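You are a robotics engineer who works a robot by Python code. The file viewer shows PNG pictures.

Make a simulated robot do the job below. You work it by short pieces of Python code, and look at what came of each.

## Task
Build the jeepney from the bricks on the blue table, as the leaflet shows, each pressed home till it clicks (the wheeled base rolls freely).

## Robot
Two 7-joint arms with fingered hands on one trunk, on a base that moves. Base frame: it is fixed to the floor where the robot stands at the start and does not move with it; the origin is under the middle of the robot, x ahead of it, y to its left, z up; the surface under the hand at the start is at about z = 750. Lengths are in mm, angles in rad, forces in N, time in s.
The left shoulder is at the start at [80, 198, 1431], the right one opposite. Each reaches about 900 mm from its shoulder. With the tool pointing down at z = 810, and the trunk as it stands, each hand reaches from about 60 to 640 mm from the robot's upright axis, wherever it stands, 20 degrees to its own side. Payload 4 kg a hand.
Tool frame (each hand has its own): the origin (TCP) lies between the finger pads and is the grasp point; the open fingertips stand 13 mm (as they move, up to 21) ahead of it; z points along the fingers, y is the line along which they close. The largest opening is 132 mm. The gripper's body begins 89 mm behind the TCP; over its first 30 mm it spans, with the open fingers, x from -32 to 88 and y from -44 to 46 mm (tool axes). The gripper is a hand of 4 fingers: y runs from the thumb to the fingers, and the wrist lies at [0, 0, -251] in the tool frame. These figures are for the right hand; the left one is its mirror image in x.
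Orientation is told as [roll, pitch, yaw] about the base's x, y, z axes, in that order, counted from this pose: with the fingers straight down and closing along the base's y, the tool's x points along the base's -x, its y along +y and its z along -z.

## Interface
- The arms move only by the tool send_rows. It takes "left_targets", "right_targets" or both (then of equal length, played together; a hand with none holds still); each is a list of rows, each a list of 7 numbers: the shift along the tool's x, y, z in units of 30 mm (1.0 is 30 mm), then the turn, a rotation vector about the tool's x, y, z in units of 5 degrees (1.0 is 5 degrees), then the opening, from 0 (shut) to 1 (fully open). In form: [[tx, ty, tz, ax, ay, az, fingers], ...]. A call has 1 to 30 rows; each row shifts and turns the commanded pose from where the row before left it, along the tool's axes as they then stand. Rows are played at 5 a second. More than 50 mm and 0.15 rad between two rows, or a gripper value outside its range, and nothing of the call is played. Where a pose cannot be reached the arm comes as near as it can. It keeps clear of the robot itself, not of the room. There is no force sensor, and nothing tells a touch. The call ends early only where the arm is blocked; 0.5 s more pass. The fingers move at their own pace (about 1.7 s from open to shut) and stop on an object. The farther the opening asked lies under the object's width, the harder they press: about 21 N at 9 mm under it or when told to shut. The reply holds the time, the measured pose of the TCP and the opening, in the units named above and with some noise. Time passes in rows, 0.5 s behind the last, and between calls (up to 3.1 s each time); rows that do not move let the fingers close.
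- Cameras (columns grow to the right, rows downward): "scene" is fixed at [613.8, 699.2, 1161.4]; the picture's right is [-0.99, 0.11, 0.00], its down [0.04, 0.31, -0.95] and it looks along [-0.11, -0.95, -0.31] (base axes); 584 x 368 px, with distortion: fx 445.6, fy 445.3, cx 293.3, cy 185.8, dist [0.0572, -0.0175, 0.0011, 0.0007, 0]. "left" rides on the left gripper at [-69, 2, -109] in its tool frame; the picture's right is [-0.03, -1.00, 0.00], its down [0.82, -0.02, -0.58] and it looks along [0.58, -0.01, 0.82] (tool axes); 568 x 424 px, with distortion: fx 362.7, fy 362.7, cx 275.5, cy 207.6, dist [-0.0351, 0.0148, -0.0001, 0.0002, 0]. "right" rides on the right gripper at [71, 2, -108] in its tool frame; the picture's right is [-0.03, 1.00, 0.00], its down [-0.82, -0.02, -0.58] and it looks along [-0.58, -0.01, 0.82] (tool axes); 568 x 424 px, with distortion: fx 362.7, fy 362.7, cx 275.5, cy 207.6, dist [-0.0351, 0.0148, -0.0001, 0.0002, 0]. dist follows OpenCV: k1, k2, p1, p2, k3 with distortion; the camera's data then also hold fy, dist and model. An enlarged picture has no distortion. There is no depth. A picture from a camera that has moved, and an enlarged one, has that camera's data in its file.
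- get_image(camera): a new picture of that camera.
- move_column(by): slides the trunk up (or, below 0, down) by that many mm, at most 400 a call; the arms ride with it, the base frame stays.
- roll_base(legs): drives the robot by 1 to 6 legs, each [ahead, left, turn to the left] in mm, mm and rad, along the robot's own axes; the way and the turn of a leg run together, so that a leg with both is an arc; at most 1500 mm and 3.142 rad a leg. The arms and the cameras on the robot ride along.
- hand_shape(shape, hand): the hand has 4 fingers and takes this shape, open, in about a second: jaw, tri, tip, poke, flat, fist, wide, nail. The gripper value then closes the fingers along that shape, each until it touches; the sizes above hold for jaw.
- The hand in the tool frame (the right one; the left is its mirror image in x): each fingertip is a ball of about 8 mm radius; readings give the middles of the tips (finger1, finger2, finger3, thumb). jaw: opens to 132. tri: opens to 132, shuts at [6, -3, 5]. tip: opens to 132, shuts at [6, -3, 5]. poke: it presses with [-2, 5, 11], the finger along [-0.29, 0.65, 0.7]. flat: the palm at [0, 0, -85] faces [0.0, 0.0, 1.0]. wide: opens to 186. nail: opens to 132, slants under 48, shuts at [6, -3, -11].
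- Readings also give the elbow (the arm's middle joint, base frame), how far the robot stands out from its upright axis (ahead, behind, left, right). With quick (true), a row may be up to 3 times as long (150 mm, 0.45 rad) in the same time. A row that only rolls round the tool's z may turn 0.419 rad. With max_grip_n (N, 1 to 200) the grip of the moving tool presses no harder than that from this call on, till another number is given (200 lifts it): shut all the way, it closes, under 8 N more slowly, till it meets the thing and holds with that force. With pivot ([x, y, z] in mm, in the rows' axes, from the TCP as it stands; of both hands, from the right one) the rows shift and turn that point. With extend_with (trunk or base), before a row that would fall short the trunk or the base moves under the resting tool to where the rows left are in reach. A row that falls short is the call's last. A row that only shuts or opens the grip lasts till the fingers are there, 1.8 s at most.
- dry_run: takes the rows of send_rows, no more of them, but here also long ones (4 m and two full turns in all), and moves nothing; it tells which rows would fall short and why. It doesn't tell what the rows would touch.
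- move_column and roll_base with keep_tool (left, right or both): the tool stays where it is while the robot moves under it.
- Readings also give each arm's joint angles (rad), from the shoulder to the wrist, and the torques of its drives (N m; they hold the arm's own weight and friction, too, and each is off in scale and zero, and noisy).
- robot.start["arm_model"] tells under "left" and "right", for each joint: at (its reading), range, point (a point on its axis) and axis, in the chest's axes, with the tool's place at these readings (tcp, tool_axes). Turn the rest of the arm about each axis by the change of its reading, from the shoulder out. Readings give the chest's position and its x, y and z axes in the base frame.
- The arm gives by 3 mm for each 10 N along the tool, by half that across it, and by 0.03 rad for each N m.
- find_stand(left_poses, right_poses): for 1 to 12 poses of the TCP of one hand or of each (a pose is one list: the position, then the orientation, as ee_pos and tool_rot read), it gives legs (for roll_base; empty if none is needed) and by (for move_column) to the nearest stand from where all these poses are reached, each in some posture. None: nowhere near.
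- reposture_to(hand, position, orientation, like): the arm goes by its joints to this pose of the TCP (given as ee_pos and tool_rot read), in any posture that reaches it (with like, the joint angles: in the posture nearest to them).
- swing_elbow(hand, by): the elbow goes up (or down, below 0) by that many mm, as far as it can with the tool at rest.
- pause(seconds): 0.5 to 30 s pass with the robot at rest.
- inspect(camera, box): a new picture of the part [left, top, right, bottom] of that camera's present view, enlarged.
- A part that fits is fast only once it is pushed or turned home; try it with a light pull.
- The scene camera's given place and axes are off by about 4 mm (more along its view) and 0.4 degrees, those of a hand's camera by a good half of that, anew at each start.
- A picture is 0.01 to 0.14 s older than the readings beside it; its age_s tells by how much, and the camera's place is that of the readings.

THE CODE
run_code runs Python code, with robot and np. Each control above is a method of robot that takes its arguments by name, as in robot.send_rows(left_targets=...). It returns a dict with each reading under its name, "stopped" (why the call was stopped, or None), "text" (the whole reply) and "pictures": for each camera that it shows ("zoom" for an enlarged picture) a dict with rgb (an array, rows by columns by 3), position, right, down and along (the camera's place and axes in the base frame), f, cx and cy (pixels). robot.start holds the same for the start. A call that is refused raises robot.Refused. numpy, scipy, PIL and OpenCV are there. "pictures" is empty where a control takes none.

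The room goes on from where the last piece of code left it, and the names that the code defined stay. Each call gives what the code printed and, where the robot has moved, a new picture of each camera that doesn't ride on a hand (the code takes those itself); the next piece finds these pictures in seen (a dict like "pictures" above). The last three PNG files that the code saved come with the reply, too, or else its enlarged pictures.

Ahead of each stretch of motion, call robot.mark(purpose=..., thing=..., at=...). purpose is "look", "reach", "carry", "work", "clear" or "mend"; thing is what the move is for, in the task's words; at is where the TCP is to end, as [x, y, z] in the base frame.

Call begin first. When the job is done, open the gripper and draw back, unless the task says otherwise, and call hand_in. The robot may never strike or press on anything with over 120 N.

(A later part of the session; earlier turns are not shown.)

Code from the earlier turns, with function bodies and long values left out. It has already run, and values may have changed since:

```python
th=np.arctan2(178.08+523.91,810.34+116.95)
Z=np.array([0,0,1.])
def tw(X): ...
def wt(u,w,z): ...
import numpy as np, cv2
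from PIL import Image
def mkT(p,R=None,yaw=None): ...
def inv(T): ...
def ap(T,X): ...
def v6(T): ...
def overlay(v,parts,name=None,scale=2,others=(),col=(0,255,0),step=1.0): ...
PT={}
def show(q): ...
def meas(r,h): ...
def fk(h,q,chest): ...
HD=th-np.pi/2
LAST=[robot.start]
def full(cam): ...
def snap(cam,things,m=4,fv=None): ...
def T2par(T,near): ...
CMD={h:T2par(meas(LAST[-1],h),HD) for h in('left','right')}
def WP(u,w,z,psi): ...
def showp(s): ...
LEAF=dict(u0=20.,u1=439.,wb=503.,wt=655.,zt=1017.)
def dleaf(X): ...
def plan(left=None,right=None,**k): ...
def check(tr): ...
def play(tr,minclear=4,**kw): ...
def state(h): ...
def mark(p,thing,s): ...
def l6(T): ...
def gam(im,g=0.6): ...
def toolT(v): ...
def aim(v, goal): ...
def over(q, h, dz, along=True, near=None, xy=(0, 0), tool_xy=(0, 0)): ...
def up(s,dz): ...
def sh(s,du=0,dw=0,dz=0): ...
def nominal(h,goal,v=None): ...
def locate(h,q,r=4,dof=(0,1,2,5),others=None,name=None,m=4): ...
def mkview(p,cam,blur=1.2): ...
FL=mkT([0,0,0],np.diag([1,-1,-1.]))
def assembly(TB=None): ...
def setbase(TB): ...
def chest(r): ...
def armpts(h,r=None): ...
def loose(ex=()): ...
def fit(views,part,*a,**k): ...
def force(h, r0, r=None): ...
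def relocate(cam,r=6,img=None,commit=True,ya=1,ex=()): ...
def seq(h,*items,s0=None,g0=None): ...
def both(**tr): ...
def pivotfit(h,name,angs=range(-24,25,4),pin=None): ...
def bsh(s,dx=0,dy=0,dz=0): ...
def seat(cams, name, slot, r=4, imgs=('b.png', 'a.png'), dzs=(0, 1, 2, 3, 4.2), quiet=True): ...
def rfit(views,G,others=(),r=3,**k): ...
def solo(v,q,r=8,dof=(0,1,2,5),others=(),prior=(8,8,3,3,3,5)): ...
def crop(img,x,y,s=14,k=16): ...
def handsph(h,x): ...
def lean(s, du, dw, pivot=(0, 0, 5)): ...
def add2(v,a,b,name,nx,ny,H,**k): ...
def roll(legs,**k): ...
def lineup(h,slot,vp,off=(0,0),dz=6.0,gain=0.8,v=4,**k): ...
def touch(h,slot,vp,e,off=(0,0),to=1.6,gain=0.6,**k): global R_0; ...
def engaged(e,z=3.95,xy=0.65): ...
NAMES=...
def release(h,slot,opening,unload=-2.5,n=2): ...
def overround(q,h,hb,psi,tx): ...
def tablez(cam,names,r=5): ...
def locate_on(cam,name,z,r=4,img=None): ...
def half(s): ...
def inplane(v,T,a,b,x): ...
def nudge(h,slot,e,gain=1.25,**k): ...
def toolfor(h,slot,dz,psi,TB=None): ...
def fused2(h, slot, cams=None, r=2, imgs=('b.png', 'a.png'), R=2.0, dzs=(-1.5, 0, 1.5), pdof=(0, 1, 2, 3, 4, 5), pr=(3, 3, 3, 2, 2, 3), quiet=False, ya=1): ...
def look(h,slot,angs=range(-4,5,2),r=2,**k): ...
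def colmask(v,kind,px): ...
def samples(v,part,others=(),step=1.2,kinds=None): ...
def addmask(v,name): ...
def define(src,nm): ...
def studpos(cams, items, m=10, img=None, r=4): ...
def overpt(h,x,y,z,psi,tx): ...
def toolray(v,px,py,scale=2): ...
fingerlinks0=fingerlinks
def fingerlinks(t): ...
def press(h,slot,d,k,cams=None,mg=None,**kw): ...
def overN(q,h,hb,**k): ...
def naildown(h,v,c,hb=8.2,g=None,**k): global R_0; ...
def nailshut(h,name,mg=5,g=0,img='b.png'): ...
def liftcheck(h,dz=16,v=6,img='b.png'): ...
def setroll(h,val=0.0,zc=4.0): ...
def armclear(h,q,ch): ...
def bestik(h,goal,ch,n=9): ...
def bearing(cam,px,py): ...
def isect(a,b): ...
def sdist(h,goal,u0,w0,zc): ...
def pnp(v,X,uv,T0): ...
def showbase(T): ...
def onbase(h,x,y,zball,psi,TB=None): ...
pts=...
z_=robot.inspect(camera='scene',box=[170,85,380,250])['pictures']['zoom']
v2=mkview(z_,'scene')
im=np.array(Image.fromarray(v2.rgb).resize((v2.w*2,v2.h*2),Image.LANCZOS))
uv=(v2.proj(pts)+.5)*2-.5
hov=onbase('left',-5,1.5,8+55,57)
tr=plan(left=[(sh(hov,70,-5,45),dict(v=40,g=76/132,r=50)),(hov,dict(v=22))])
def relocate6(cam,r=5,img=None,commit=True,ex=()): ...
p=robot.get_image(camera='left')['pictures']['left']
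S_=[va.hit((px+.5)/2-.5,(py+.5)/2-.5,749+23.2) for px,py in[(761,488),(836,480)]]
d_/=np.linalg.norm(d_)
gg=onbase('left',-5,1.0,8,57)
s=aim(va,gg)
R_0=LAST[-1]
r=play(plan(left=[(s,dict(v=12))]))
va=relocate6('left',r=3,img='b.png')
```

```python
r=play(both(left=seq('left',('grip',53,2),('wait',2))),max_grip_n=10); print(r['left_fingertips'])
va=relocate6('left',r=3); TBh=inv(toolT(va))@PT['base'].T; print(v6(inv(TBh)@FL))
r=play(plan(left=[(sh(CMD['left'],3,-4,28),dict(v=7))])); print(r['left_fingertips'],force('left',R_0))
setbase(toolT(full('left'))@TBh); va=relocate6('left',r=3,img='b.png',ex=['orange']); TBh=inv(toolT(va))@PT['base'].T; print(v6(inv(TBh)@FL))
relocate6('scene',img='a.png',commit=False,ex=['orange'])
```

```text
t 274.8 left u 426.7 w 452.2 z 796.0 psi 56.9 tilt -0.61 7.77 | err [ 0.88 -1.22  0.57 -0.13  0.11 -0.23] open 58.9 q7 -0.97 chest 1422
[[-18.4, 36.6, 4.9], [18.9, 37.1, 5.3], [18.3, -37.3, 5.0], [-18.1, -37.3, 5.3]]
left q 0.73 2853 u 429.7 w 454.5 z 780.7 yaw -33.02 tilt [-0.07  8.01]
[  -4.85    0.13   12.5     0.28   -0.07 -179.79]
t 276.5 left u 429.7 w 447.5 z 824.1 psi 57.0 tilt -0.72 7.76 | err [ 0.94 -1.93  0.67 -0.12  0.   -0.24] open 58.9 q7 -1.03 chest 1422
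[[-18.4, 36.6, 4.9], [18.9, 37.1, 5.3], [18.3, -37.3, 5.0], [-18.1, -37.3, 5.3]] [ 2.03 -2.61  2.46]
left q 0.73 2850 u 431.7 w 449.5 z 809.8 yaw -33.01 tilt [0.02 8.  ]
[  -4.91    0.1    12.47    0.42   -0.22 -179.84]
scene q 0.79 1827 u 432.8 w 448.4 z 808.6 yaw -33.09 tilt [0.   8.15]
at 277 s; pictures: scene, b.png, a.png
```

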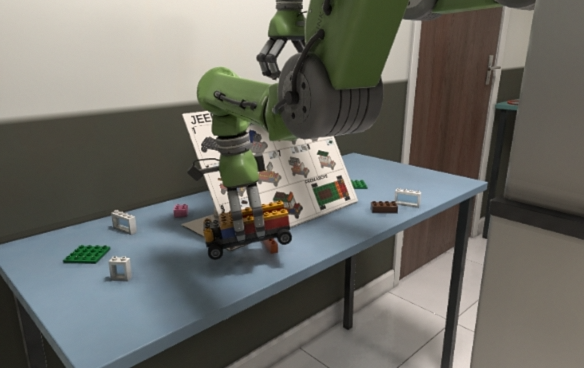

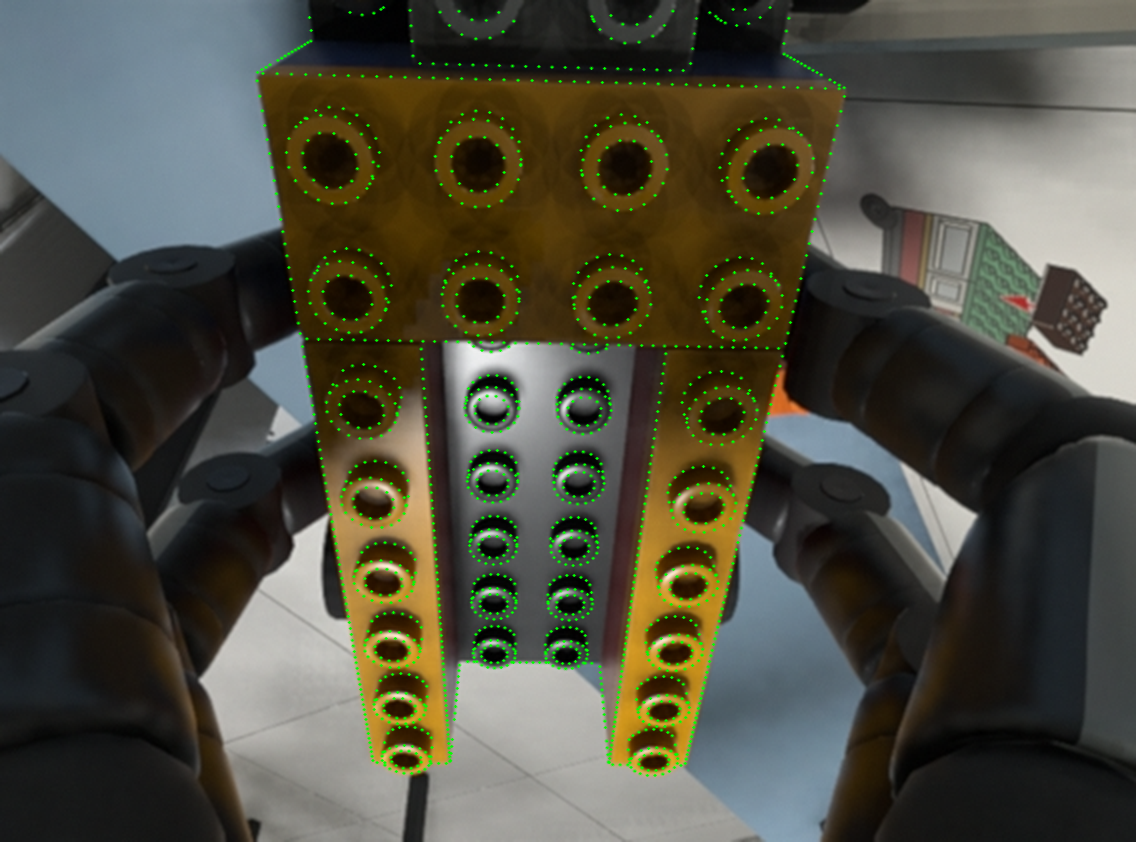

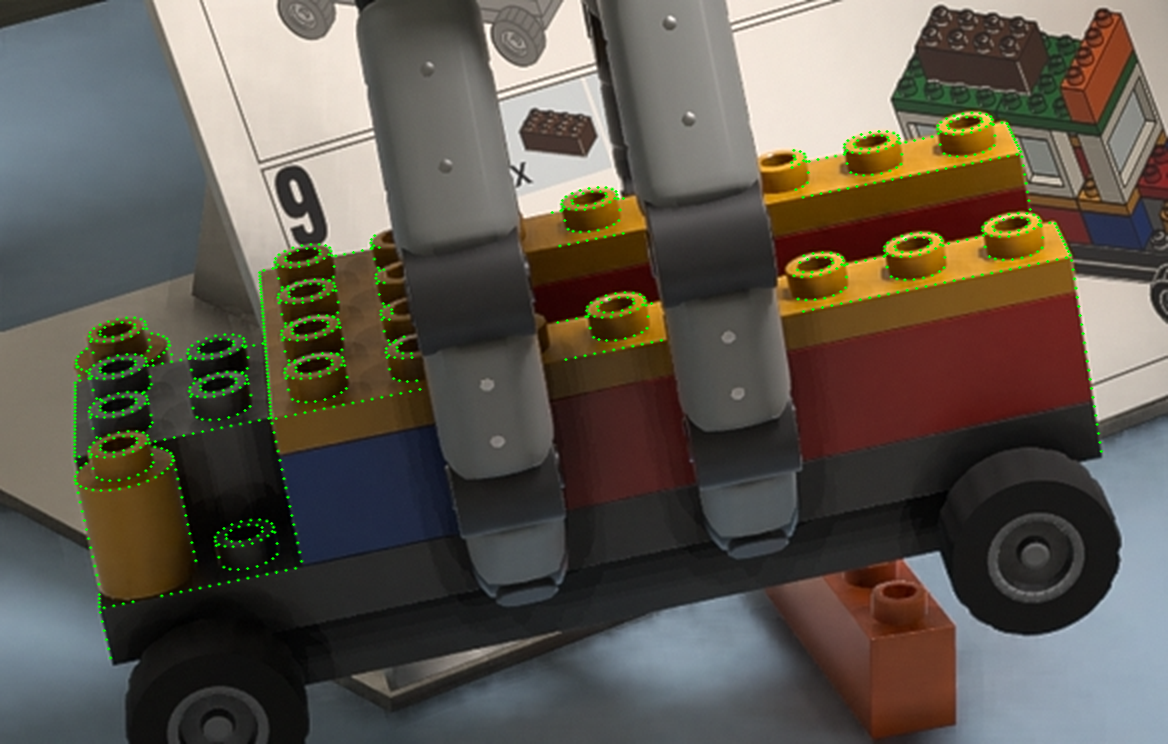

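```python
Tg=mkT(wt(553,427,775.5),yaw=th+np.radians(-0.3)); goal=T2par(Tg@inv(TBh),HD+np.radians(90)); s=aim(va,goal); print(showp(s))
mark('mend','jeepney (back onto its wheels)',up(s,-3.5))
tr=plan(left=[(up(s,28),dict(v=20,r=18)),(s,dict(v=8))],w=0.09); check(tr)
r=play(tr)
setbase(toolT(full('left'))@TBh); va=relocate6('left',r=3,ex=['orange']); TBh=inv(toolT(va))@PT['base'].T; print(v6(inv(TBh)@FL))
relocate6('scene',img='a.png',commit=False)
```

```text
u 547.7 w 428.6 z 788.5 psi 89.8 tilt -0.00 -0.00
left 12 rows; clearance leaflet/other hand (np.float64(32.1), np.float64(176.9))
every row is in reach
left fingertips at the last pose, as now bent (base frame): [[687.0, 31.0, 783.0], [658.0, 9.0, 783.0], [703.0, -50.0, 783.0], [732.0, -28.0, 783.0]]
t 279.2 left u 548.3 w 426.6 z 788.1 psi 89.4 tilt 0.21 0.01 | err [ 0.64 -1.92 -0.43 -0.4   0.21  0.01] open 58.9 q7 -0.64 chest 1422
left q 0.71 2849 u 553.7 w 427.5 z 776.1 yaw -0.69 tilt [0.41 0.16]
[  -4.91    0.13   12.46    0.36   -0.26 -179.8 ]
scene q 0.76 2012 u 553.5 w 427.0 z 773.8 yaw -0.56 tilt [0.4  0.36]
at 279 s; pictures: scene, a.png
```

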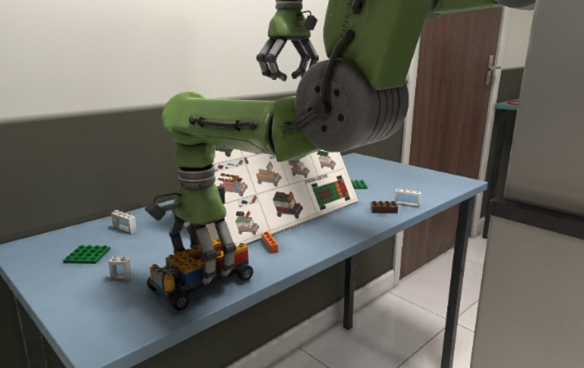

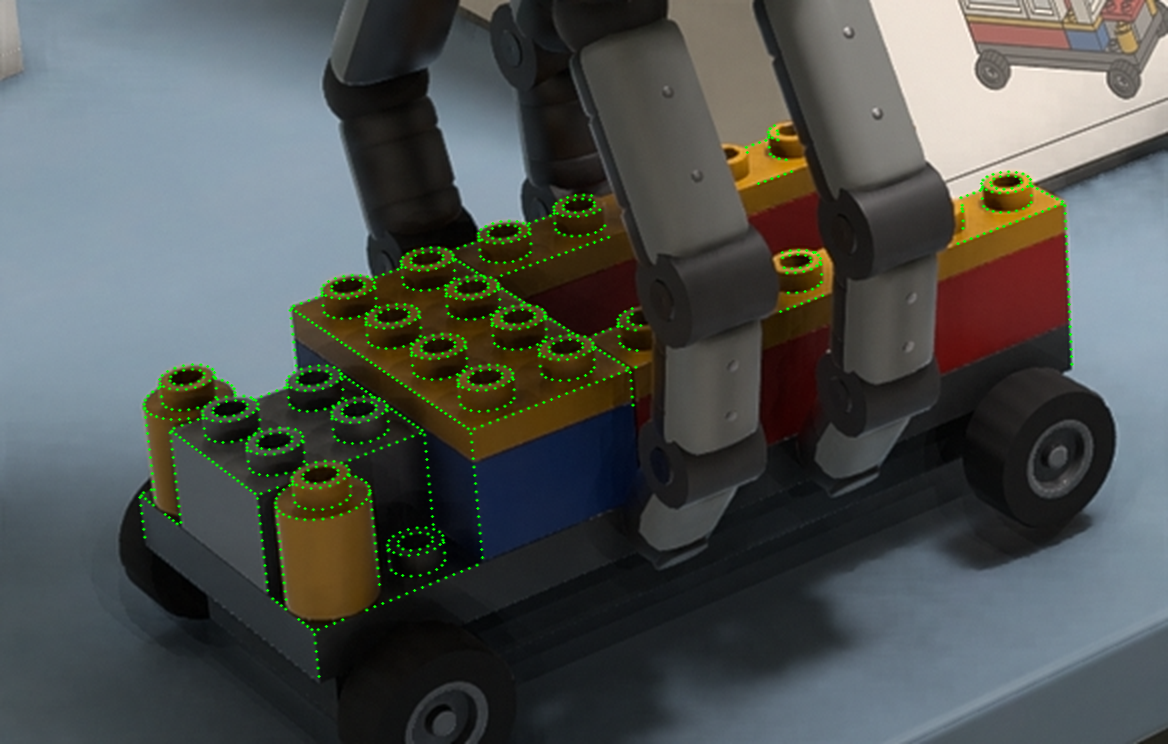

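```python
a=up(CMD['left'],-3.4)
r=play(both(left=seq('left',('move',[(a,dict(v=1.6))]),('grip',84,2),('wait',1),('move',[(up(a,44),dict(v=12))])))); print(r['left_fingertips'])
setbase(mkT(wt(553.5,427,771.2),yaw=th+np.radians(-0.56)))
va=relocate('left',r=4,img='b.png'); relocate('scene',img='a.png')
for n,sl in[('y16b','y16N'),('y16a','y16F'),('yp24','yp24'),('red2','redN'),('red1','redF'),('round2','roundN'),('round1','roundF')]:
    try: seat(['left','scene'] if not n.startswith('round') else ['scene'],n,sl,imgs=(None,None),dzs=(0,1))
    except Exception as ex_: print(n,'failed',ex_)
```

```text
t 283.3 left u 549.4 w 426.8 z 829.0 psi 89.7 tilt 0.02 -0.13 | err [ 1.66 -1.78 -0.13 -0.11  0.02 -0.12] open 82.8 q7 -0.72 chest 1422
[[-18.2, 49.9, 5.3], [17.4, 48.5, 5.3], [18.0, -50.3, 5.9], [-19.8, -50.0, 5.3]]
   left: assembly q 0.75 n 2816  u 554.1 w 428.0 z 772.6 yaw -0.66 tilt [ 0.03 -0.15]
   scene: assembly q 0.76 n 2234  u 553.5 w 426.7 z 770.8 yaw -0.54 tilt [-0.07 -0.1 ]
   left: assembly q 0.76 n 3986  u 554.0 w 428.1 z 772.5 yaw -0.62 tilt [-0.02 -0.12]
   scene: assembly q 0.78 n 3039  u 553.2 w 426.9 z 770.8 yaw -0.59 tilt [0.11 0.02]
y16b in y16N: dxyz [-0.27 -0.   -0.11] rot [-1.28 -0.08  0.09] q 0.81 corner gaps [-0.01 -0.35  0.13 -0.22]
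      in tool [28.16 24.35 27.59  1.3  -0.12  0.29]
   left: assembly q 0.75 n 3972  u 554.1 w 428.0 z 772.7 yaw -0.67 tilt [-0.04 -0.17]
   scene: assembly q 0.76 n 3270  u 553.7 w 426.3 z 771.2 yaw -0.53 tilt [-0.2  -0.06]
y16a in y16F: dxyz [-0.08 -0.04 -0.15] rot [0.37 0.02 0.08] q 0.79 corner gaps [-0.18 -0.08 -0.22 -0.12]
      in tool [ 28.23 -23.62  27.42  -0.32  -0.08   0.35]
   left: assembly q 0.75 n 3699  u 554.3 w 428.0 z 773.0 yaw -0.58 tilt [-0.04 -0.24]
   scene: assembly q 0.73 n 2910  u 553.5 w 426.6 z 770.9 yaw -0.53 tilt [ 0.06 -0.09]
yp24 in yp24: dxyz [-0.13 -0.16 -0.1 ] rot [-0.09 -0.11 -0.01] q 0.73 corner gaps [-0.18 -0.12 -0.08 -0.02]
      in tool [-36.02  -0.14  26.98  -0.11  -0.33  90.34]
   left: assembly q 0.76 n 5253  u 554.1 w 428.0 z 772.7 yaw -0.62 tilt [ 0.   -0.19]
   scene: assembly q 0.74 n 4006  u 552.9 w 427.5 z 770.4 yaw -0.62 tilt [-0.    0.04]
red2 in redN: dxyz [0.05 0.02 0.91] rot [-0.47  0.12 -0.05] q 1.00 corner gaps [1.07 0.95 0.87 0.74]
      in tool [27.74 24.39 45.63  0.47  0.01  0.44]
   left: assembly q 0.76 n 5228  u 554.1 w 428.0 z 772.7 yaw -0.66 tilt [ 0.07 -0.18]
   scene: assembly q 0.76 n 4118  u 553.5 w 426.6 z 770.9 yaw -0.57 tilt [-0.07 -0.08]
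red1 in redF: dxyz [ 0.01 -0.05  0.02] rot [0.63 0.1  0.16] q 0.98 corner gaps [ 0.03 -0.14  0.19  0.02]
      in tool [  28.15  -23.62   46.54    0.01   -1.09 -179.74]
   scene: assembly q 0.76 n 3564  u 553.4 w 426.8 z 770.8 yaw -0.57 tilt [-0.03 -0.06]
round2 in roundN: dxyz [ 0.05  0.07 -0.19] rot [ 0.81 -0.67 -0.  ] q 0.68 corner gaps [-0.17  0.01 -0.39 -0.21]
   scene: assembly q 0.76 n 3647  u 553.4 w 426.6 z 770.9 yaw -0.58 tilt [-0.01 -0.07]
round1 in roundF: dxyz [ 0.04 -0.07 -0.27] rot [ 0.93 -0.25 -0.  ] q 0.69 corner gaps [-0.18 -0.11 -0.43 -0.36]
at 283 s; pictures: scene, b.png, a.png
```

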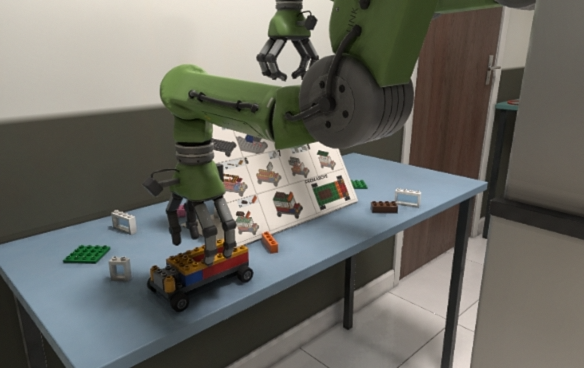

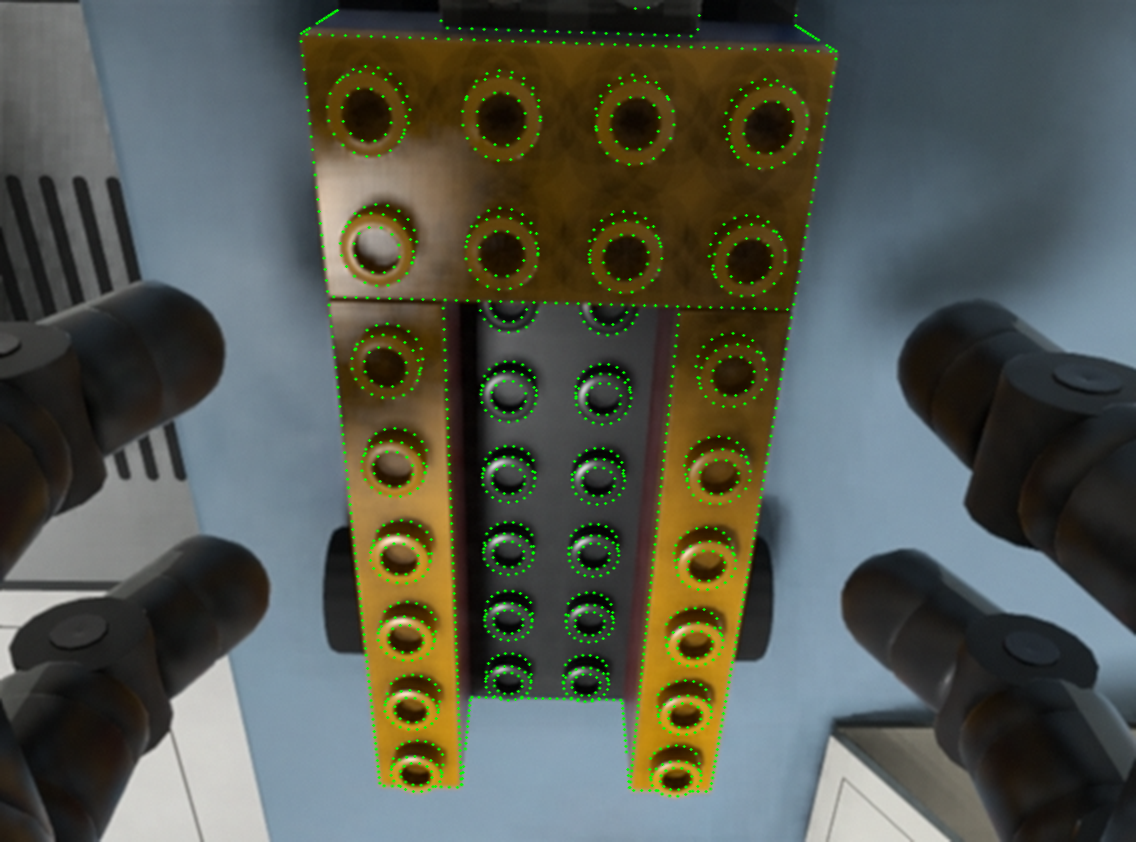

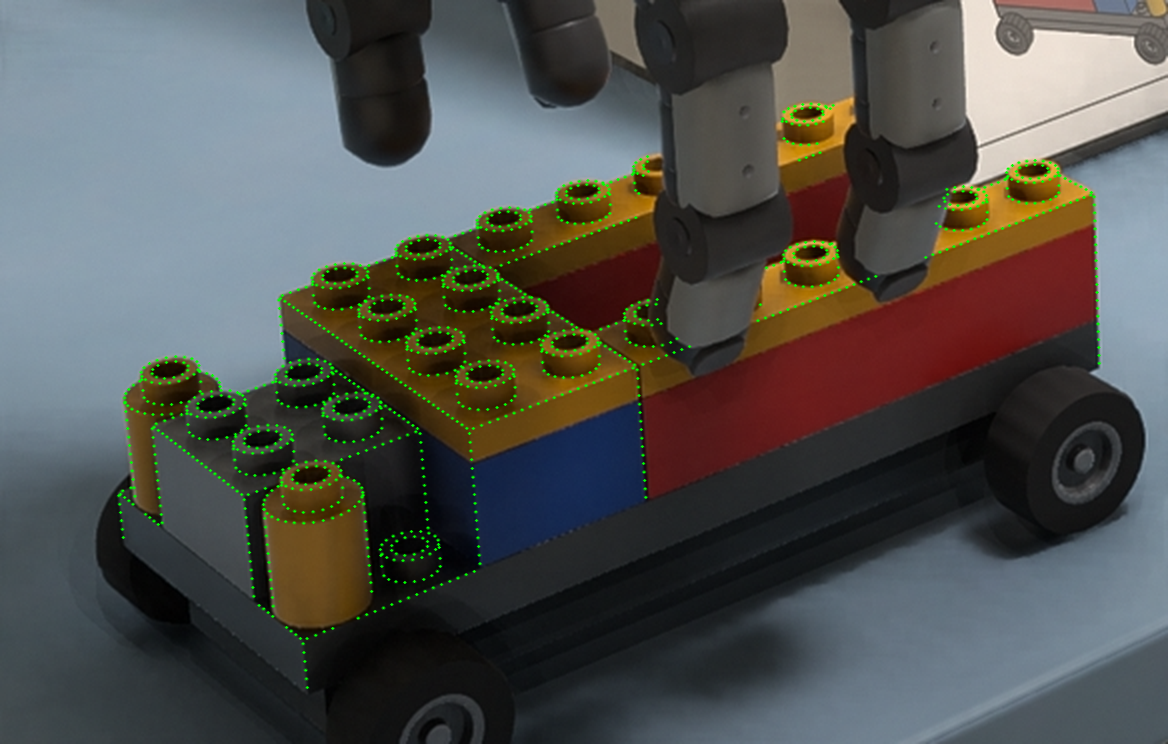

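```python
v,c=locate_on('scene','orange',748.2,r=6); v,c=locate_on('scene','win4a',748.2,r=4)
mark('reach',NAMES['screen'],over(PT['win4a'],'left',36.6,near=12))
tr=plan(left=[(up(CMD['left'],28),dict(v=16,r=14)),(WP(540,520,868,12),dict(v=30,g=38/132))]); check(tr); play(tr)
mark('reach',NAMES['rp'],WP(253,812.6,747,-7))
r=roll([[224,52,0]])
print(armpts('right'),armpts('left'))
p=robot.get_image(camera='right')['pictures']['right']; Image.fromarray(gam(p['rgb'],0.7)).resize((1136,848),Image.LANCZOS).save('right.png')
```

```text
scene orange  u 364.4 w 462.7 z 748.2  yaw(vs u) -113.1 n 544 inl 0.84 rms 0.36 | in tool 
scene win4a   u 546.4 w 755.3 z 748.2  yaw(vs u) 101.9 n 581 inl 0.83 rms 0.35 | in tool 
left 14 rows; clearance leaflet/other hand (np.float64(56.2), np.float64(232.9))
every row is in reach
left fingertips at the last pose, as now bent (base frame): [[790.0, -61.0, 863.0], [762.0, -39.0, 863.0], [697.0, -113.0, 863.0], [725.0, -138.0, 863.0]]
t 286.6 left u 540.2 w 519.1 z 869.2 psi 11.9 tilt 0.26 -0.23 | err [ 0.2  -0.93  1.2  -0.09  0.26 -0.23] open 35.4 q7 -2.09 chest 1422
None robot at [381.39 276.05] heading vs table -0.2
t 289.2 left u 591.3 w 743.8 z 868.1 psi 11.9 tilt 0.17 -0.15 | err [ 6.12 -2.38  0.1   0.31  0.17 -0.15] open 37.1 q7 -2.09 chest 1422
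t 289.2 right u 252.4 w 800.3 z 1073.2 psi -6.9 tilt -0.03 0.05 | err [ 6.6   1.5   1.2   0.46 -0.03  0.05] open 40.8 q7 -0.27 chest 1422
[[ 187.32  357.76 1522.03]
 [ 187.17  357.56 1422.03]
 [ 183.94  337.04 1255.4 ]
 [ 209.28  506.55 1242.81]
 [ 224.71  609.37 1246.6 ]
 [ 253.14  799.21 1325.25]
 [ 253.05  799.32 1255.25]] [[ 582.34  357.62 1521.57]
 [ 582.19  357.41 1421.57]
 [ 581.28  329.32 1256.  ]
 [ 583.92  434.26 1120.08]
 [ 586.56  535.28 1095.19]
 [ 592.05  741.47 1118.47]
 [ 592.37  741.33 1048.47]]
at 289 s; pictures: scene, right.png
```

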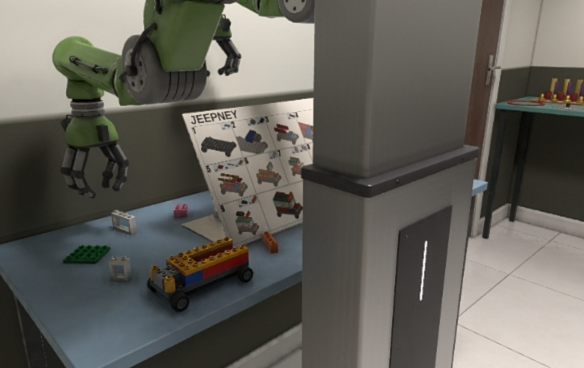

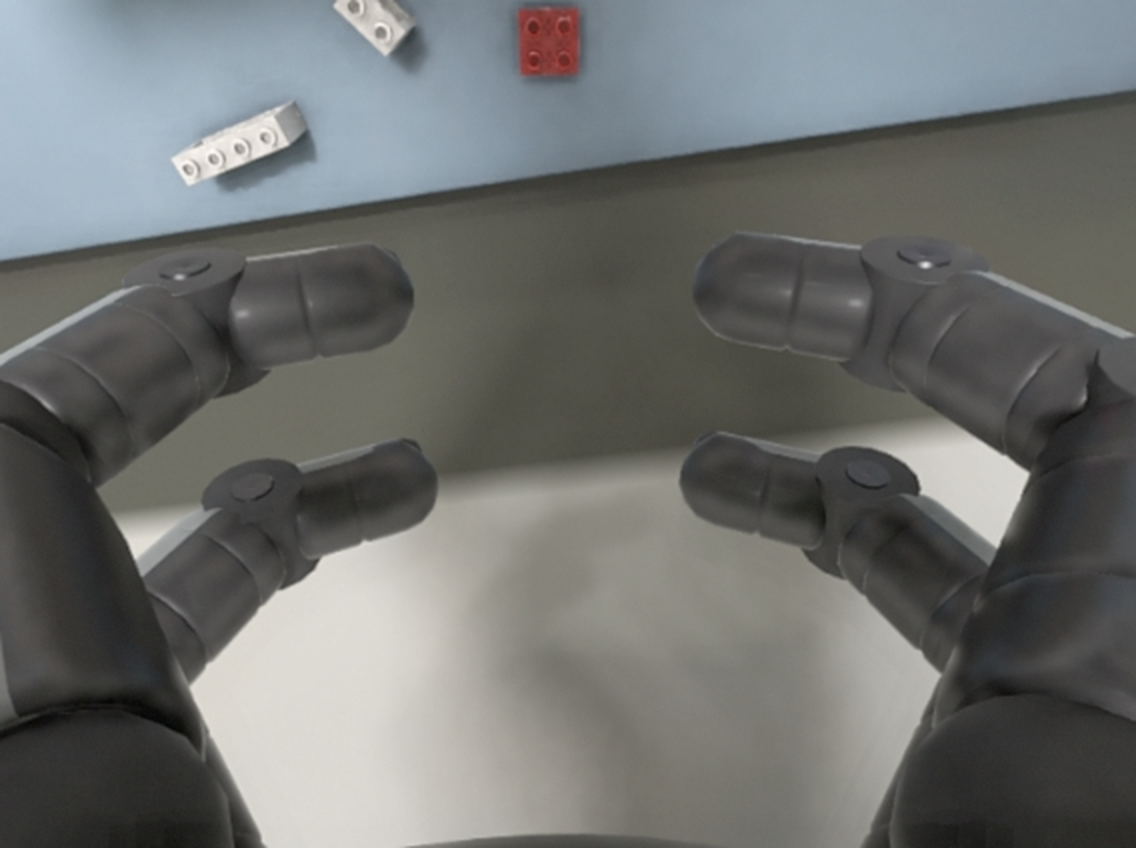

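```python
def recmd(hs=('left','right')):
    # after a base move: take over position and yaw from the readings, keep the commanded tilt
    for h in hs:
        m=T2par(meas(LAST[-1],h),CMD[h][3]); CMD[h][:2]=m[:2]+(wt(0,1.5,0)[:2] if h=='left' else 0); CMD[h][3]=m[3]; state(h)
recmd()
for n in('rp','win2b','win4c'):
    try: v,c=locate('right',PT[n],r=6,m=8,name='b.png' if n=='rp' else None); v,c=locate_on('right',n,749.0,r=4)
    except Exception as ex_: print(n,ex_)
fv=full('right')
for px,py in[(100,248),(600,169),(1000,107)]: print(tw(fv.hit((px+.5)/2-.5,(py+.5)/2-.5,749)))
for px,py in[(100,515),(600,463),(900,422)]:
    o,d=fv.ray((px+.5)/2-.5,(py+.5)/2-.5); o2,d2=full('scene').ray(100,95); print(tw(o),tw(d))
v,c=locate('left',PT['win4a'],r=5,m=8,name='a.png')
```

```text
t 289.2 left u 591.3 w 743.8 z 868.1 psi 11.9 tilt 0.17 -0.15 | err [-0.   -1.5   0.1   0.    0.17 -0.15] open 37.1 q7 -2.09 chest 1422
t 289.2 right u 252.4 w 800.3 z 1073.2 psi -6.9 tilt -0.03 0.05 | err [ 0.    0.    1.2   0.   -0.03  0.05] open 40.8 q7 -0.27 chest 1422
right rp      u 250.4 w 790.8 z 748.6  yaw(vs u) 172.7 n 435 inl 0.85 rms 0.37 | in tool [  5.57  -1.05 325.49]
right rp      u 250.4 w 790.8 z 749.0  yaw(vs u) 172.7 n 435 inl 0.84 rms 0.37 | in tool [  5.63  -1.05 325.06]
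right win2b   u 166.6 w 763.4 z 747.3  yaw(vs u) -53.2 n 287 inl 0.87 rms 0.31 | in tool [ 22.8  -87.52 326.81]
right win2b   u 167.0 w 763.2 z 749.0  yaw(vs u) -53.1 n 286 inl 0.85 rms 0.38 | in tool [ 23.04 -87.14 325.14]
right win4c   u 75.1 w 812.8 z 748.6  yaw(vs u) -168.9 n 620 inl 0.83 rms 0.34 | in tool [ -37.2  -172.49  325.66]
right win4c   u 75.3 w 812.7 z 749.0  yaw(vs u) -168.8 n 620 inl 0.83 rms 0.33 | in tool [ -37.1  -172.31  325.24]
[-48.09 863.99 749.  ]
[269.91 862.58 749.  ]
[498.37 859.79 749.  ]
[ 259.91  733.9  1180.86] [-0.61  0.49 -0.62]
[ 259.91  733.9  1180.86] [-0.03  0.63 -0.78]
[ 259.91  733.9  1180.86] [ 0.35  0.58 -0.73]
left win4a   u 546.3 w 753.7 z 748.4  yaw(vs u) 101.9 n 452 inl 0.7 rms 0.34 | in tool [ -0.67 -48.1  117.87]
at 289 s; pictures: b.png, a.png
```

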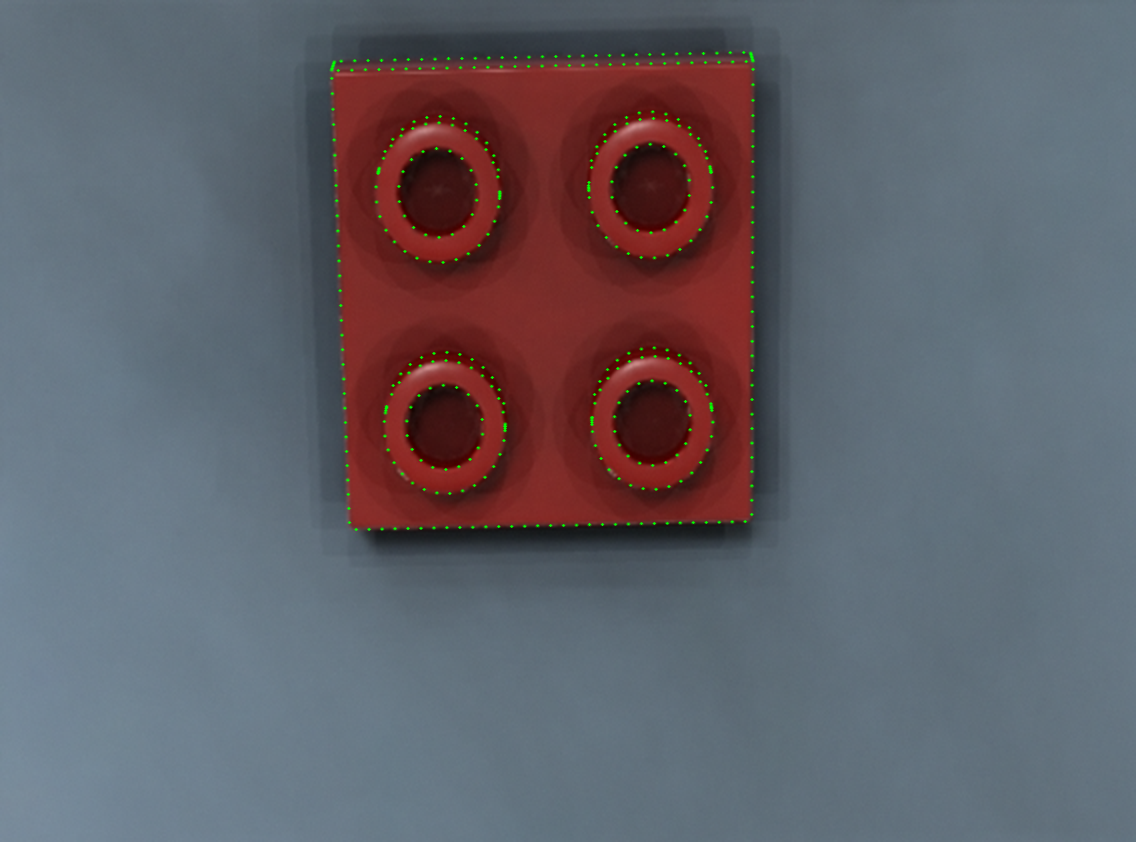

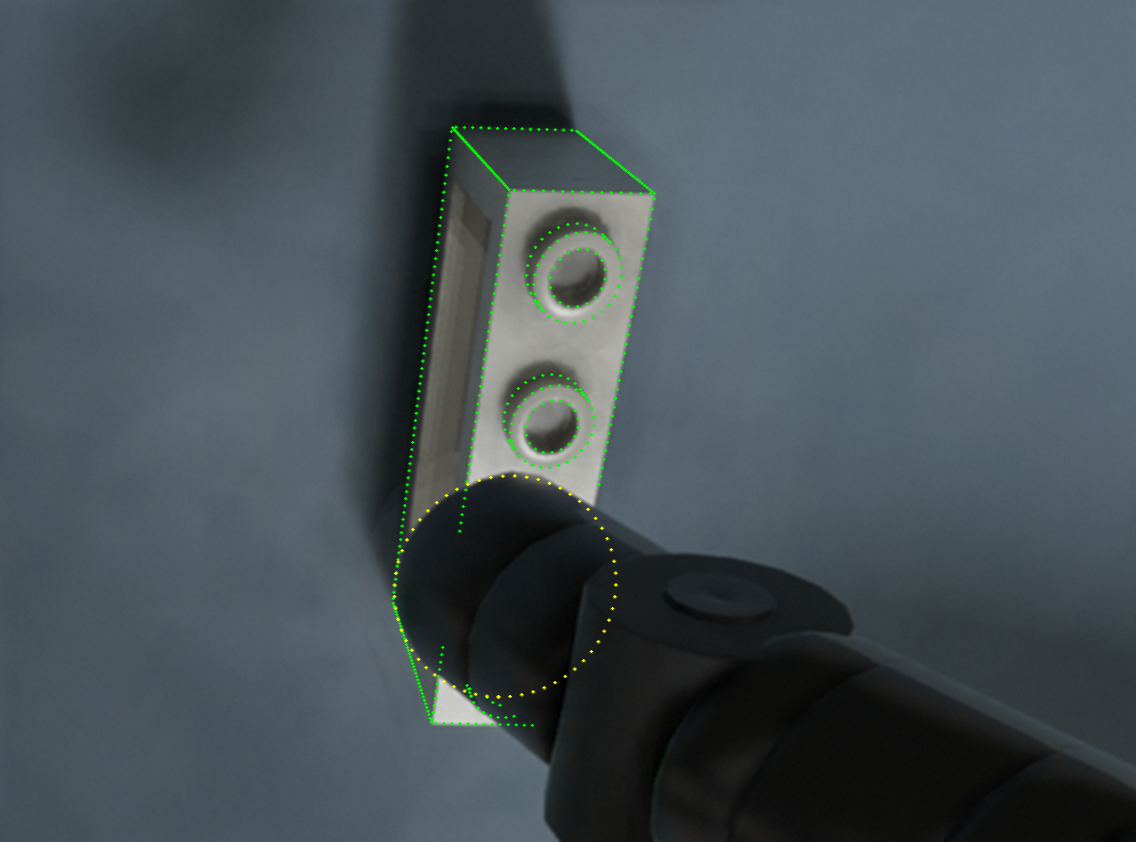

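```python
fs=full('scene'); g_=cv2.GaussianBlur(fs.rgb.astype(float).mean(2),(0,0),1)
def edge_y(g_,x,y0,y1): d=np.abs(np.diff(g_[y0:y1,x])); k=d.argmax(); w=d[max(0,k-3):k+4]; return y0+max(0,k-3)+(w*np.arange(len(w))).sum()/w.sum()+0.5
fr=full('right'); gr=cv2.GaussianBlur(fr.rgb.astype(float).mean(2),(0,0),1)
for x in(20,45,150):
    y=edge_y(g_,x,95,140); o1,d1=[tw(a_) for a_ in fs.ray(x,y)]
    for xr in(260,320):
        yr=edge_y(gr,xr,215,250); o2,d2=[tw(a_) for a_ in fr.ray(xr,yr)]
        t=np.linalg.solve(np.array([d1[1:],-d2[1:]]).T,(o2-o1)[1:]); print(x,round(y,1),round(yr,1),(o1+d1*t[0])[1:])
goal=overN(PT['rp'],'right',8.5,near=83,tool_xy=(18,0)); print(showp(goal))
ch=chest(LAST[-1])
for back,dzc in((0,0),(0,8),(15,8),(22,0),(30,0)):
    c2=ch.copy(); c2[:3,3]+=wt(0,-back,dzc); o=bestik('right',goal,c2,9); S_=fk('right',o[0][1],c2)[1]
    print(back,dzc,'dist %.0f'%np.linalg.norm(S_[5]-S_[1]),[(round(x[0]),np.round(x[1][2:4],2).tolist()) for x in o],'q7 %.2f'%o[0][1][6])
print(LAST[-1]['right_joint angles'],LAST[-1]['trunk travel left (down, up)'])
```

```text
20 118.6 234.7 [ 876.79 1003.04]
20 118.6 227.0 [ 876.13 1003.14]
45 115.8 234.7 [ 875.98 1004.05]
45 115.8 227.0 [ 875.32 1004.15]
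150 103.8 234.7 [ 871.57 1009.53]
150 103.8 227.0 [ 870.94 1009.62]
u 268.3 w 793.1 z 746.5 psi 82.7 tilt 0.00 0.00
0 0 dist 613 [(-4, [-0.15, 0.95]), (-3, [-0.4, 1.06]), (-1, [0.1, 0.78]), (6, [0.35, 0.56]), (22, [0.6, 0.2]), (29, [0.68, 0.04])] q7 -2.39
0 8 dist 619 [(1, [-0.15, 0.89]), (3, [-0.4, 1.0]), (4, [0.1, 0.72]), (13, [0.35, 0.48]), (32, [0.61, 0.04]), (33, [0.59, 0.04])] q7 -2.41
15 8 dist 630 [(8, [-0.15, 0.76]), (9, [-0.4, 0.87]), (12, [0.1, 0.58]), (24, [0.35, 0.28]), (34, [0.45, 0.04])] q7 -2.44
22 0 dist 629 [(5, [-0.15, 0.77]), (7, [-0.4, 0.87]), (9, [0.1, 0.59]), (21, [0.35, 0.29]), (32, [0.46, 0.04])] q7 -2.43
30 0 dist 635 [(10, [-0.15, 0.68]), (12, [-0.4, 0.78]), (15, [0.1, 0.49]), (34, [0.33, 0.06])] q7 -2.45
[-0.148, -0.122, 1.41, 0.674, 1.035, -2.564, -0.267] [-832.0, 8.0]
at 289 s; pictures: none, as the robot has not moved
```

```python
T=meas(LAST[-1],'right'); tp=np.array(LAST[-1]['right_fingertips']); print(tp)
vs_=snap('scene',[ap(T,np.array([[30,75,0],[-30,-75,-95],[30,-75,0],[-30,75,-95.]]))]); im=np.array(Image.fromarray(gam(vs_.rgb,0.7)).resize((vs_.w*2,vs_.h*2),Image.LANCZOS))
for t in tp:
    for X_ in fingerlinks(t):
        u_=(vs_.proj(ap(T,np.array([X_+[9,0,0]])))[0]+.5)*2-.5; cv2.circle(im,tuple(int(x) for x in u_),3,(0,255,0),-1)
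Image.fromarray(im).save('a.png')
fr=full('right')
o,d=toolray(fr,927,256); print('knuckle f1',o+d*((tp[0][0]+9)-o[0])/d[0])
o,d=toolray(fr,182,267); print('knuckle th',o+d*((tp[3][0]+9)-o[0])/d[0])
```

```text
[[ 17.7  28.6 -11.9]
 [-18.1  28.4 -11.4]
 [-18.3 -29.7 -10.6]
 [ 18.  -27.4 -11.2]]
knuckle f1 [ 26.7   47.08 -22.19]
knuckle th [ 27.   -47.16 -20.3 ]
at 289 s; pictures: a.png
```

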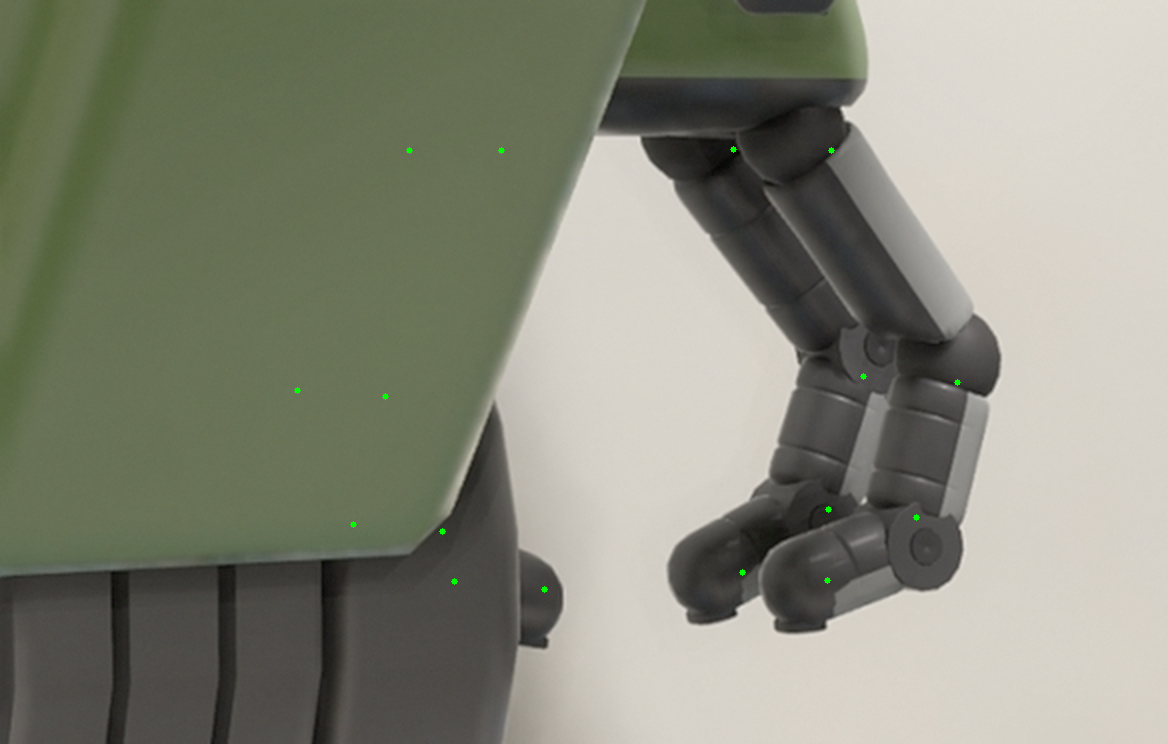

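```python
def fingerlinks(t):
    t=np.array(t,float)
    if t[2]>-4: return fingerlinks0(t)
    s=np.sign(t[1]) or 1; y=abs(t[1]); al=np.radians(np.interp(y,[8,20,30],[72,69,67])); d=t+21*np.array([0,s*np.sin(al),-np.cos(al)])
    m=np.array([t[0],s*np.interp(y,[8,20,30],[46,53,58]),np.interp(y,[8,30],[-45,-51])]); b=np.array([t[0],s*30,-87.]); return t,d,m,b
vr,c=locate_on('right','rp',749.0,r=3)
hR=nominal('right',overN(c,'right',42,near=-7,tool_xy=(18,0)),vr); print(showp(hR))
vl,cl=locate('left',PT['win4a'],r=4,m=8); PT['win4a'].T=cl.T
hL=nominal('left',over(cl,'left',35.5+24,near=12),vl); print(showp(hL))
tr=plan(right=[(up(hR,200),dict(v=36,r=40)),(up(hR,40),dict(v=36,r=15)),(hR,dict(v=18,g=39/132))],left=[(up(hL,22),dict(v=14,r=20)),(hL,dict(v=10,g=32/132))]); check(tr)
r=play(tr)
print(r['right_joint angles'],armclear('right',np.array(r['right_joint angles']),chest(r))[0])
vr,c=locate('right',PT['rp'],r=5,m=75,name='b.png'); PT['rp'].T=c.T
vl,cl=locate('left',PT['win4a'],r=4,m=12,name='a.png'); PT['win4a'].T=cl.T
```

```text
right rp      u 250.4 w 790.8 z 749.0  yaw(vs u) 172.7 n 435 inl 0.83 rms 0.37 | in tool [  5.59  -1.07 325.06]
u 249.4 w 812.5 z 777.9 psi -7.4 tilt 0.00 0.00
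left win4a   u 546.3 w 753.8 z 748.4  yaw(vs u) 101.9 n 452 inl 0.73 rms 0.32 | in tool [ -0.69 -48.1  117.86]
u 544.8 w 755.8 z 814.5 psi 11.8 tilt 0.00 0.00
left 12 rows; clearance leaflet/other hand (np.float64(108.8), np.float64(173.3))
right 12 rows; clearance leaflet/other hand (np.float64(59.9), np.float64(173.3))
every row is in reach
left fingertips at the last pose, as now bent (base frame): [[921.0, -263.0, 809.0], [894.0, -240.0, 809.0], [858.0, -280.0, 809.0], [886.0, -305.0, 809.0]]
right fingertips at the last pose, as now bent (base frame): [[704.0, -468.0, 791.0], [723.0, -499.0, 791.0], [673.0, -528.0, 791.0], [656.0, -496.0, 791.0]]
t 292.7 left u 545.6 w 754.0 z 814.3 psi 11.9 tilt 0.17 -0.15 | err [ 0.77 -1.79 -0.18  0.08  0.17 -0.15] open 33.6 q7 -1.86 chest 1423
t 292.7 right u 249.6 w 813.8 z 780.8 psi -7.5 tilt 0.03 -0.05 | err [ 0.18  1.29  2.86 -0.06  0.03 -0.05] open 40.0 q7 -0.86 chest 1423
[-0.138, 0.257, 0.445, 0.578, 0.443, -1.518, -0.859] 33.95749896829629
right rp      u 250.2 w 793.4 z 748.2  yaw(vs u) 172.6 n 436 inl 0.85 rms 0.29 | in tool [16.83  0.2  32.68]
left win4a   u 546.7 w 755.3 z 748.6  yaw(vs u) 102.0 n 518 inl 0.88 rms 0.27 | in tool [ 0.25 -0.03 63.4 ]
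at 293 s; pictures: scene, b.png, a.png
```

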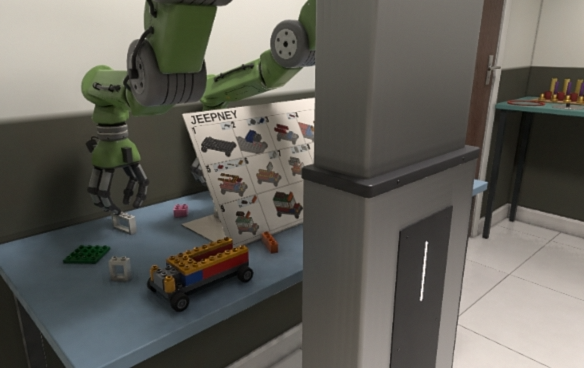

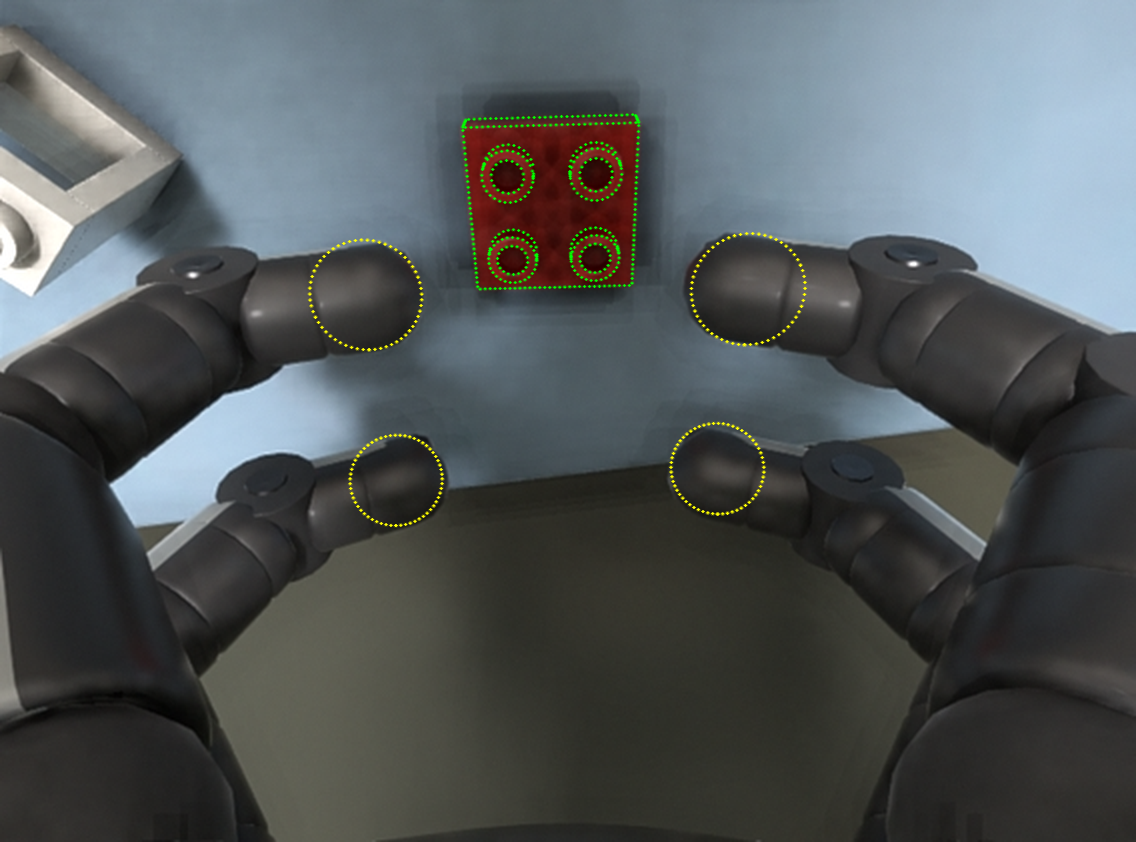

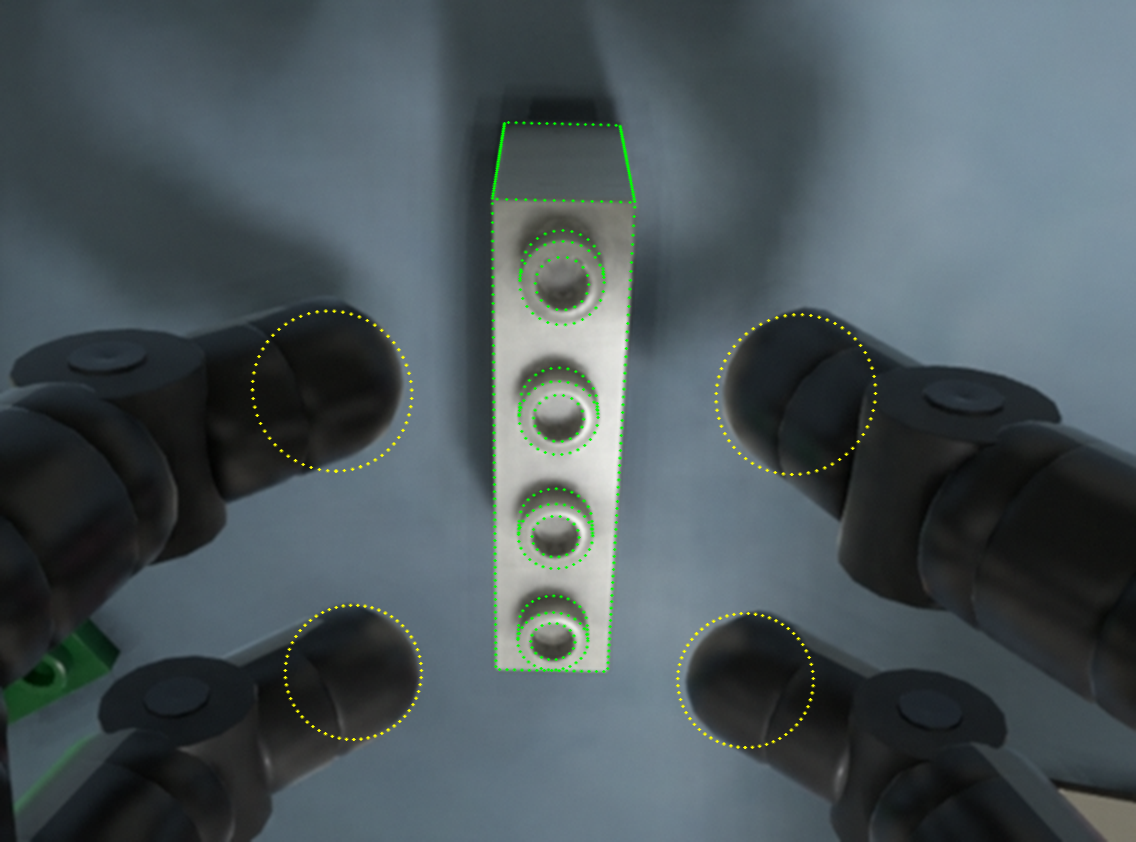

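```python
for px,py in[(75,225),(32,296)]:
    o,d=toolray(vr,px,py); print(o+d*((32.7-38.4)-o[2])/d[2])
vr,c=locate('right',PT['rp'],r=3,m=8); PT['rp'].T=c.T
sR=nominal('right',overN(c,'right',8.6,near=-7,tool_xy=(18.0,0)),vr); print(showp(sR))
sL=nominal('left',over(cl,'left',35.3,near=12),vl); print(showp(sL))
tr=plan(right=[(up(sR,6),dict(v=8,r=3,g=38/132)),(sR,dict(v=3))],left=[(sL,dict(v=6,g=26/132))]); check(tr)
```

```text
[ 27.82 -69.93  -5.7 ]
[ 16.67 -81.41  -5.7 ]
right rp      u 250.3 w 793.2 z 749.0  yaw(vs u) 172.6 n 436 inl 0.9 rms 0.44 | in tool [17.06  0.31 31.89]
u 249.6 w 813.5 z 743.6 psi -7.4 tilt 0.00 0.00
u 545.0 w 755.7 z 791.4 psi 11.8 tilt 0.00 0.00
left 8 rows; clearance leaflet/other hand (np.float64(104.2), np.float64(177.3))
right 8 rows; clearance leaflet/other hand (np.float64(109.8), np.float64(177.3))
every row is in reach
left fingertips at the last pose, as now bent (base frame): [[919.0, -265.0, 786.0], [892.0, -242.0, 786.0], [861.0, -277.0, 786.0], [887.0, -302.0, 786.0]]
right fingertips at the last pose, as now bent (base frame): [[705.0, -469.0, 756.0], [723.0, -500.0, 756.0], [675.0, -528.0, 756.0], [657.0, -497.0, 756.0]]
at 293 s; pictures: scene, 1290_zoom.png
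```

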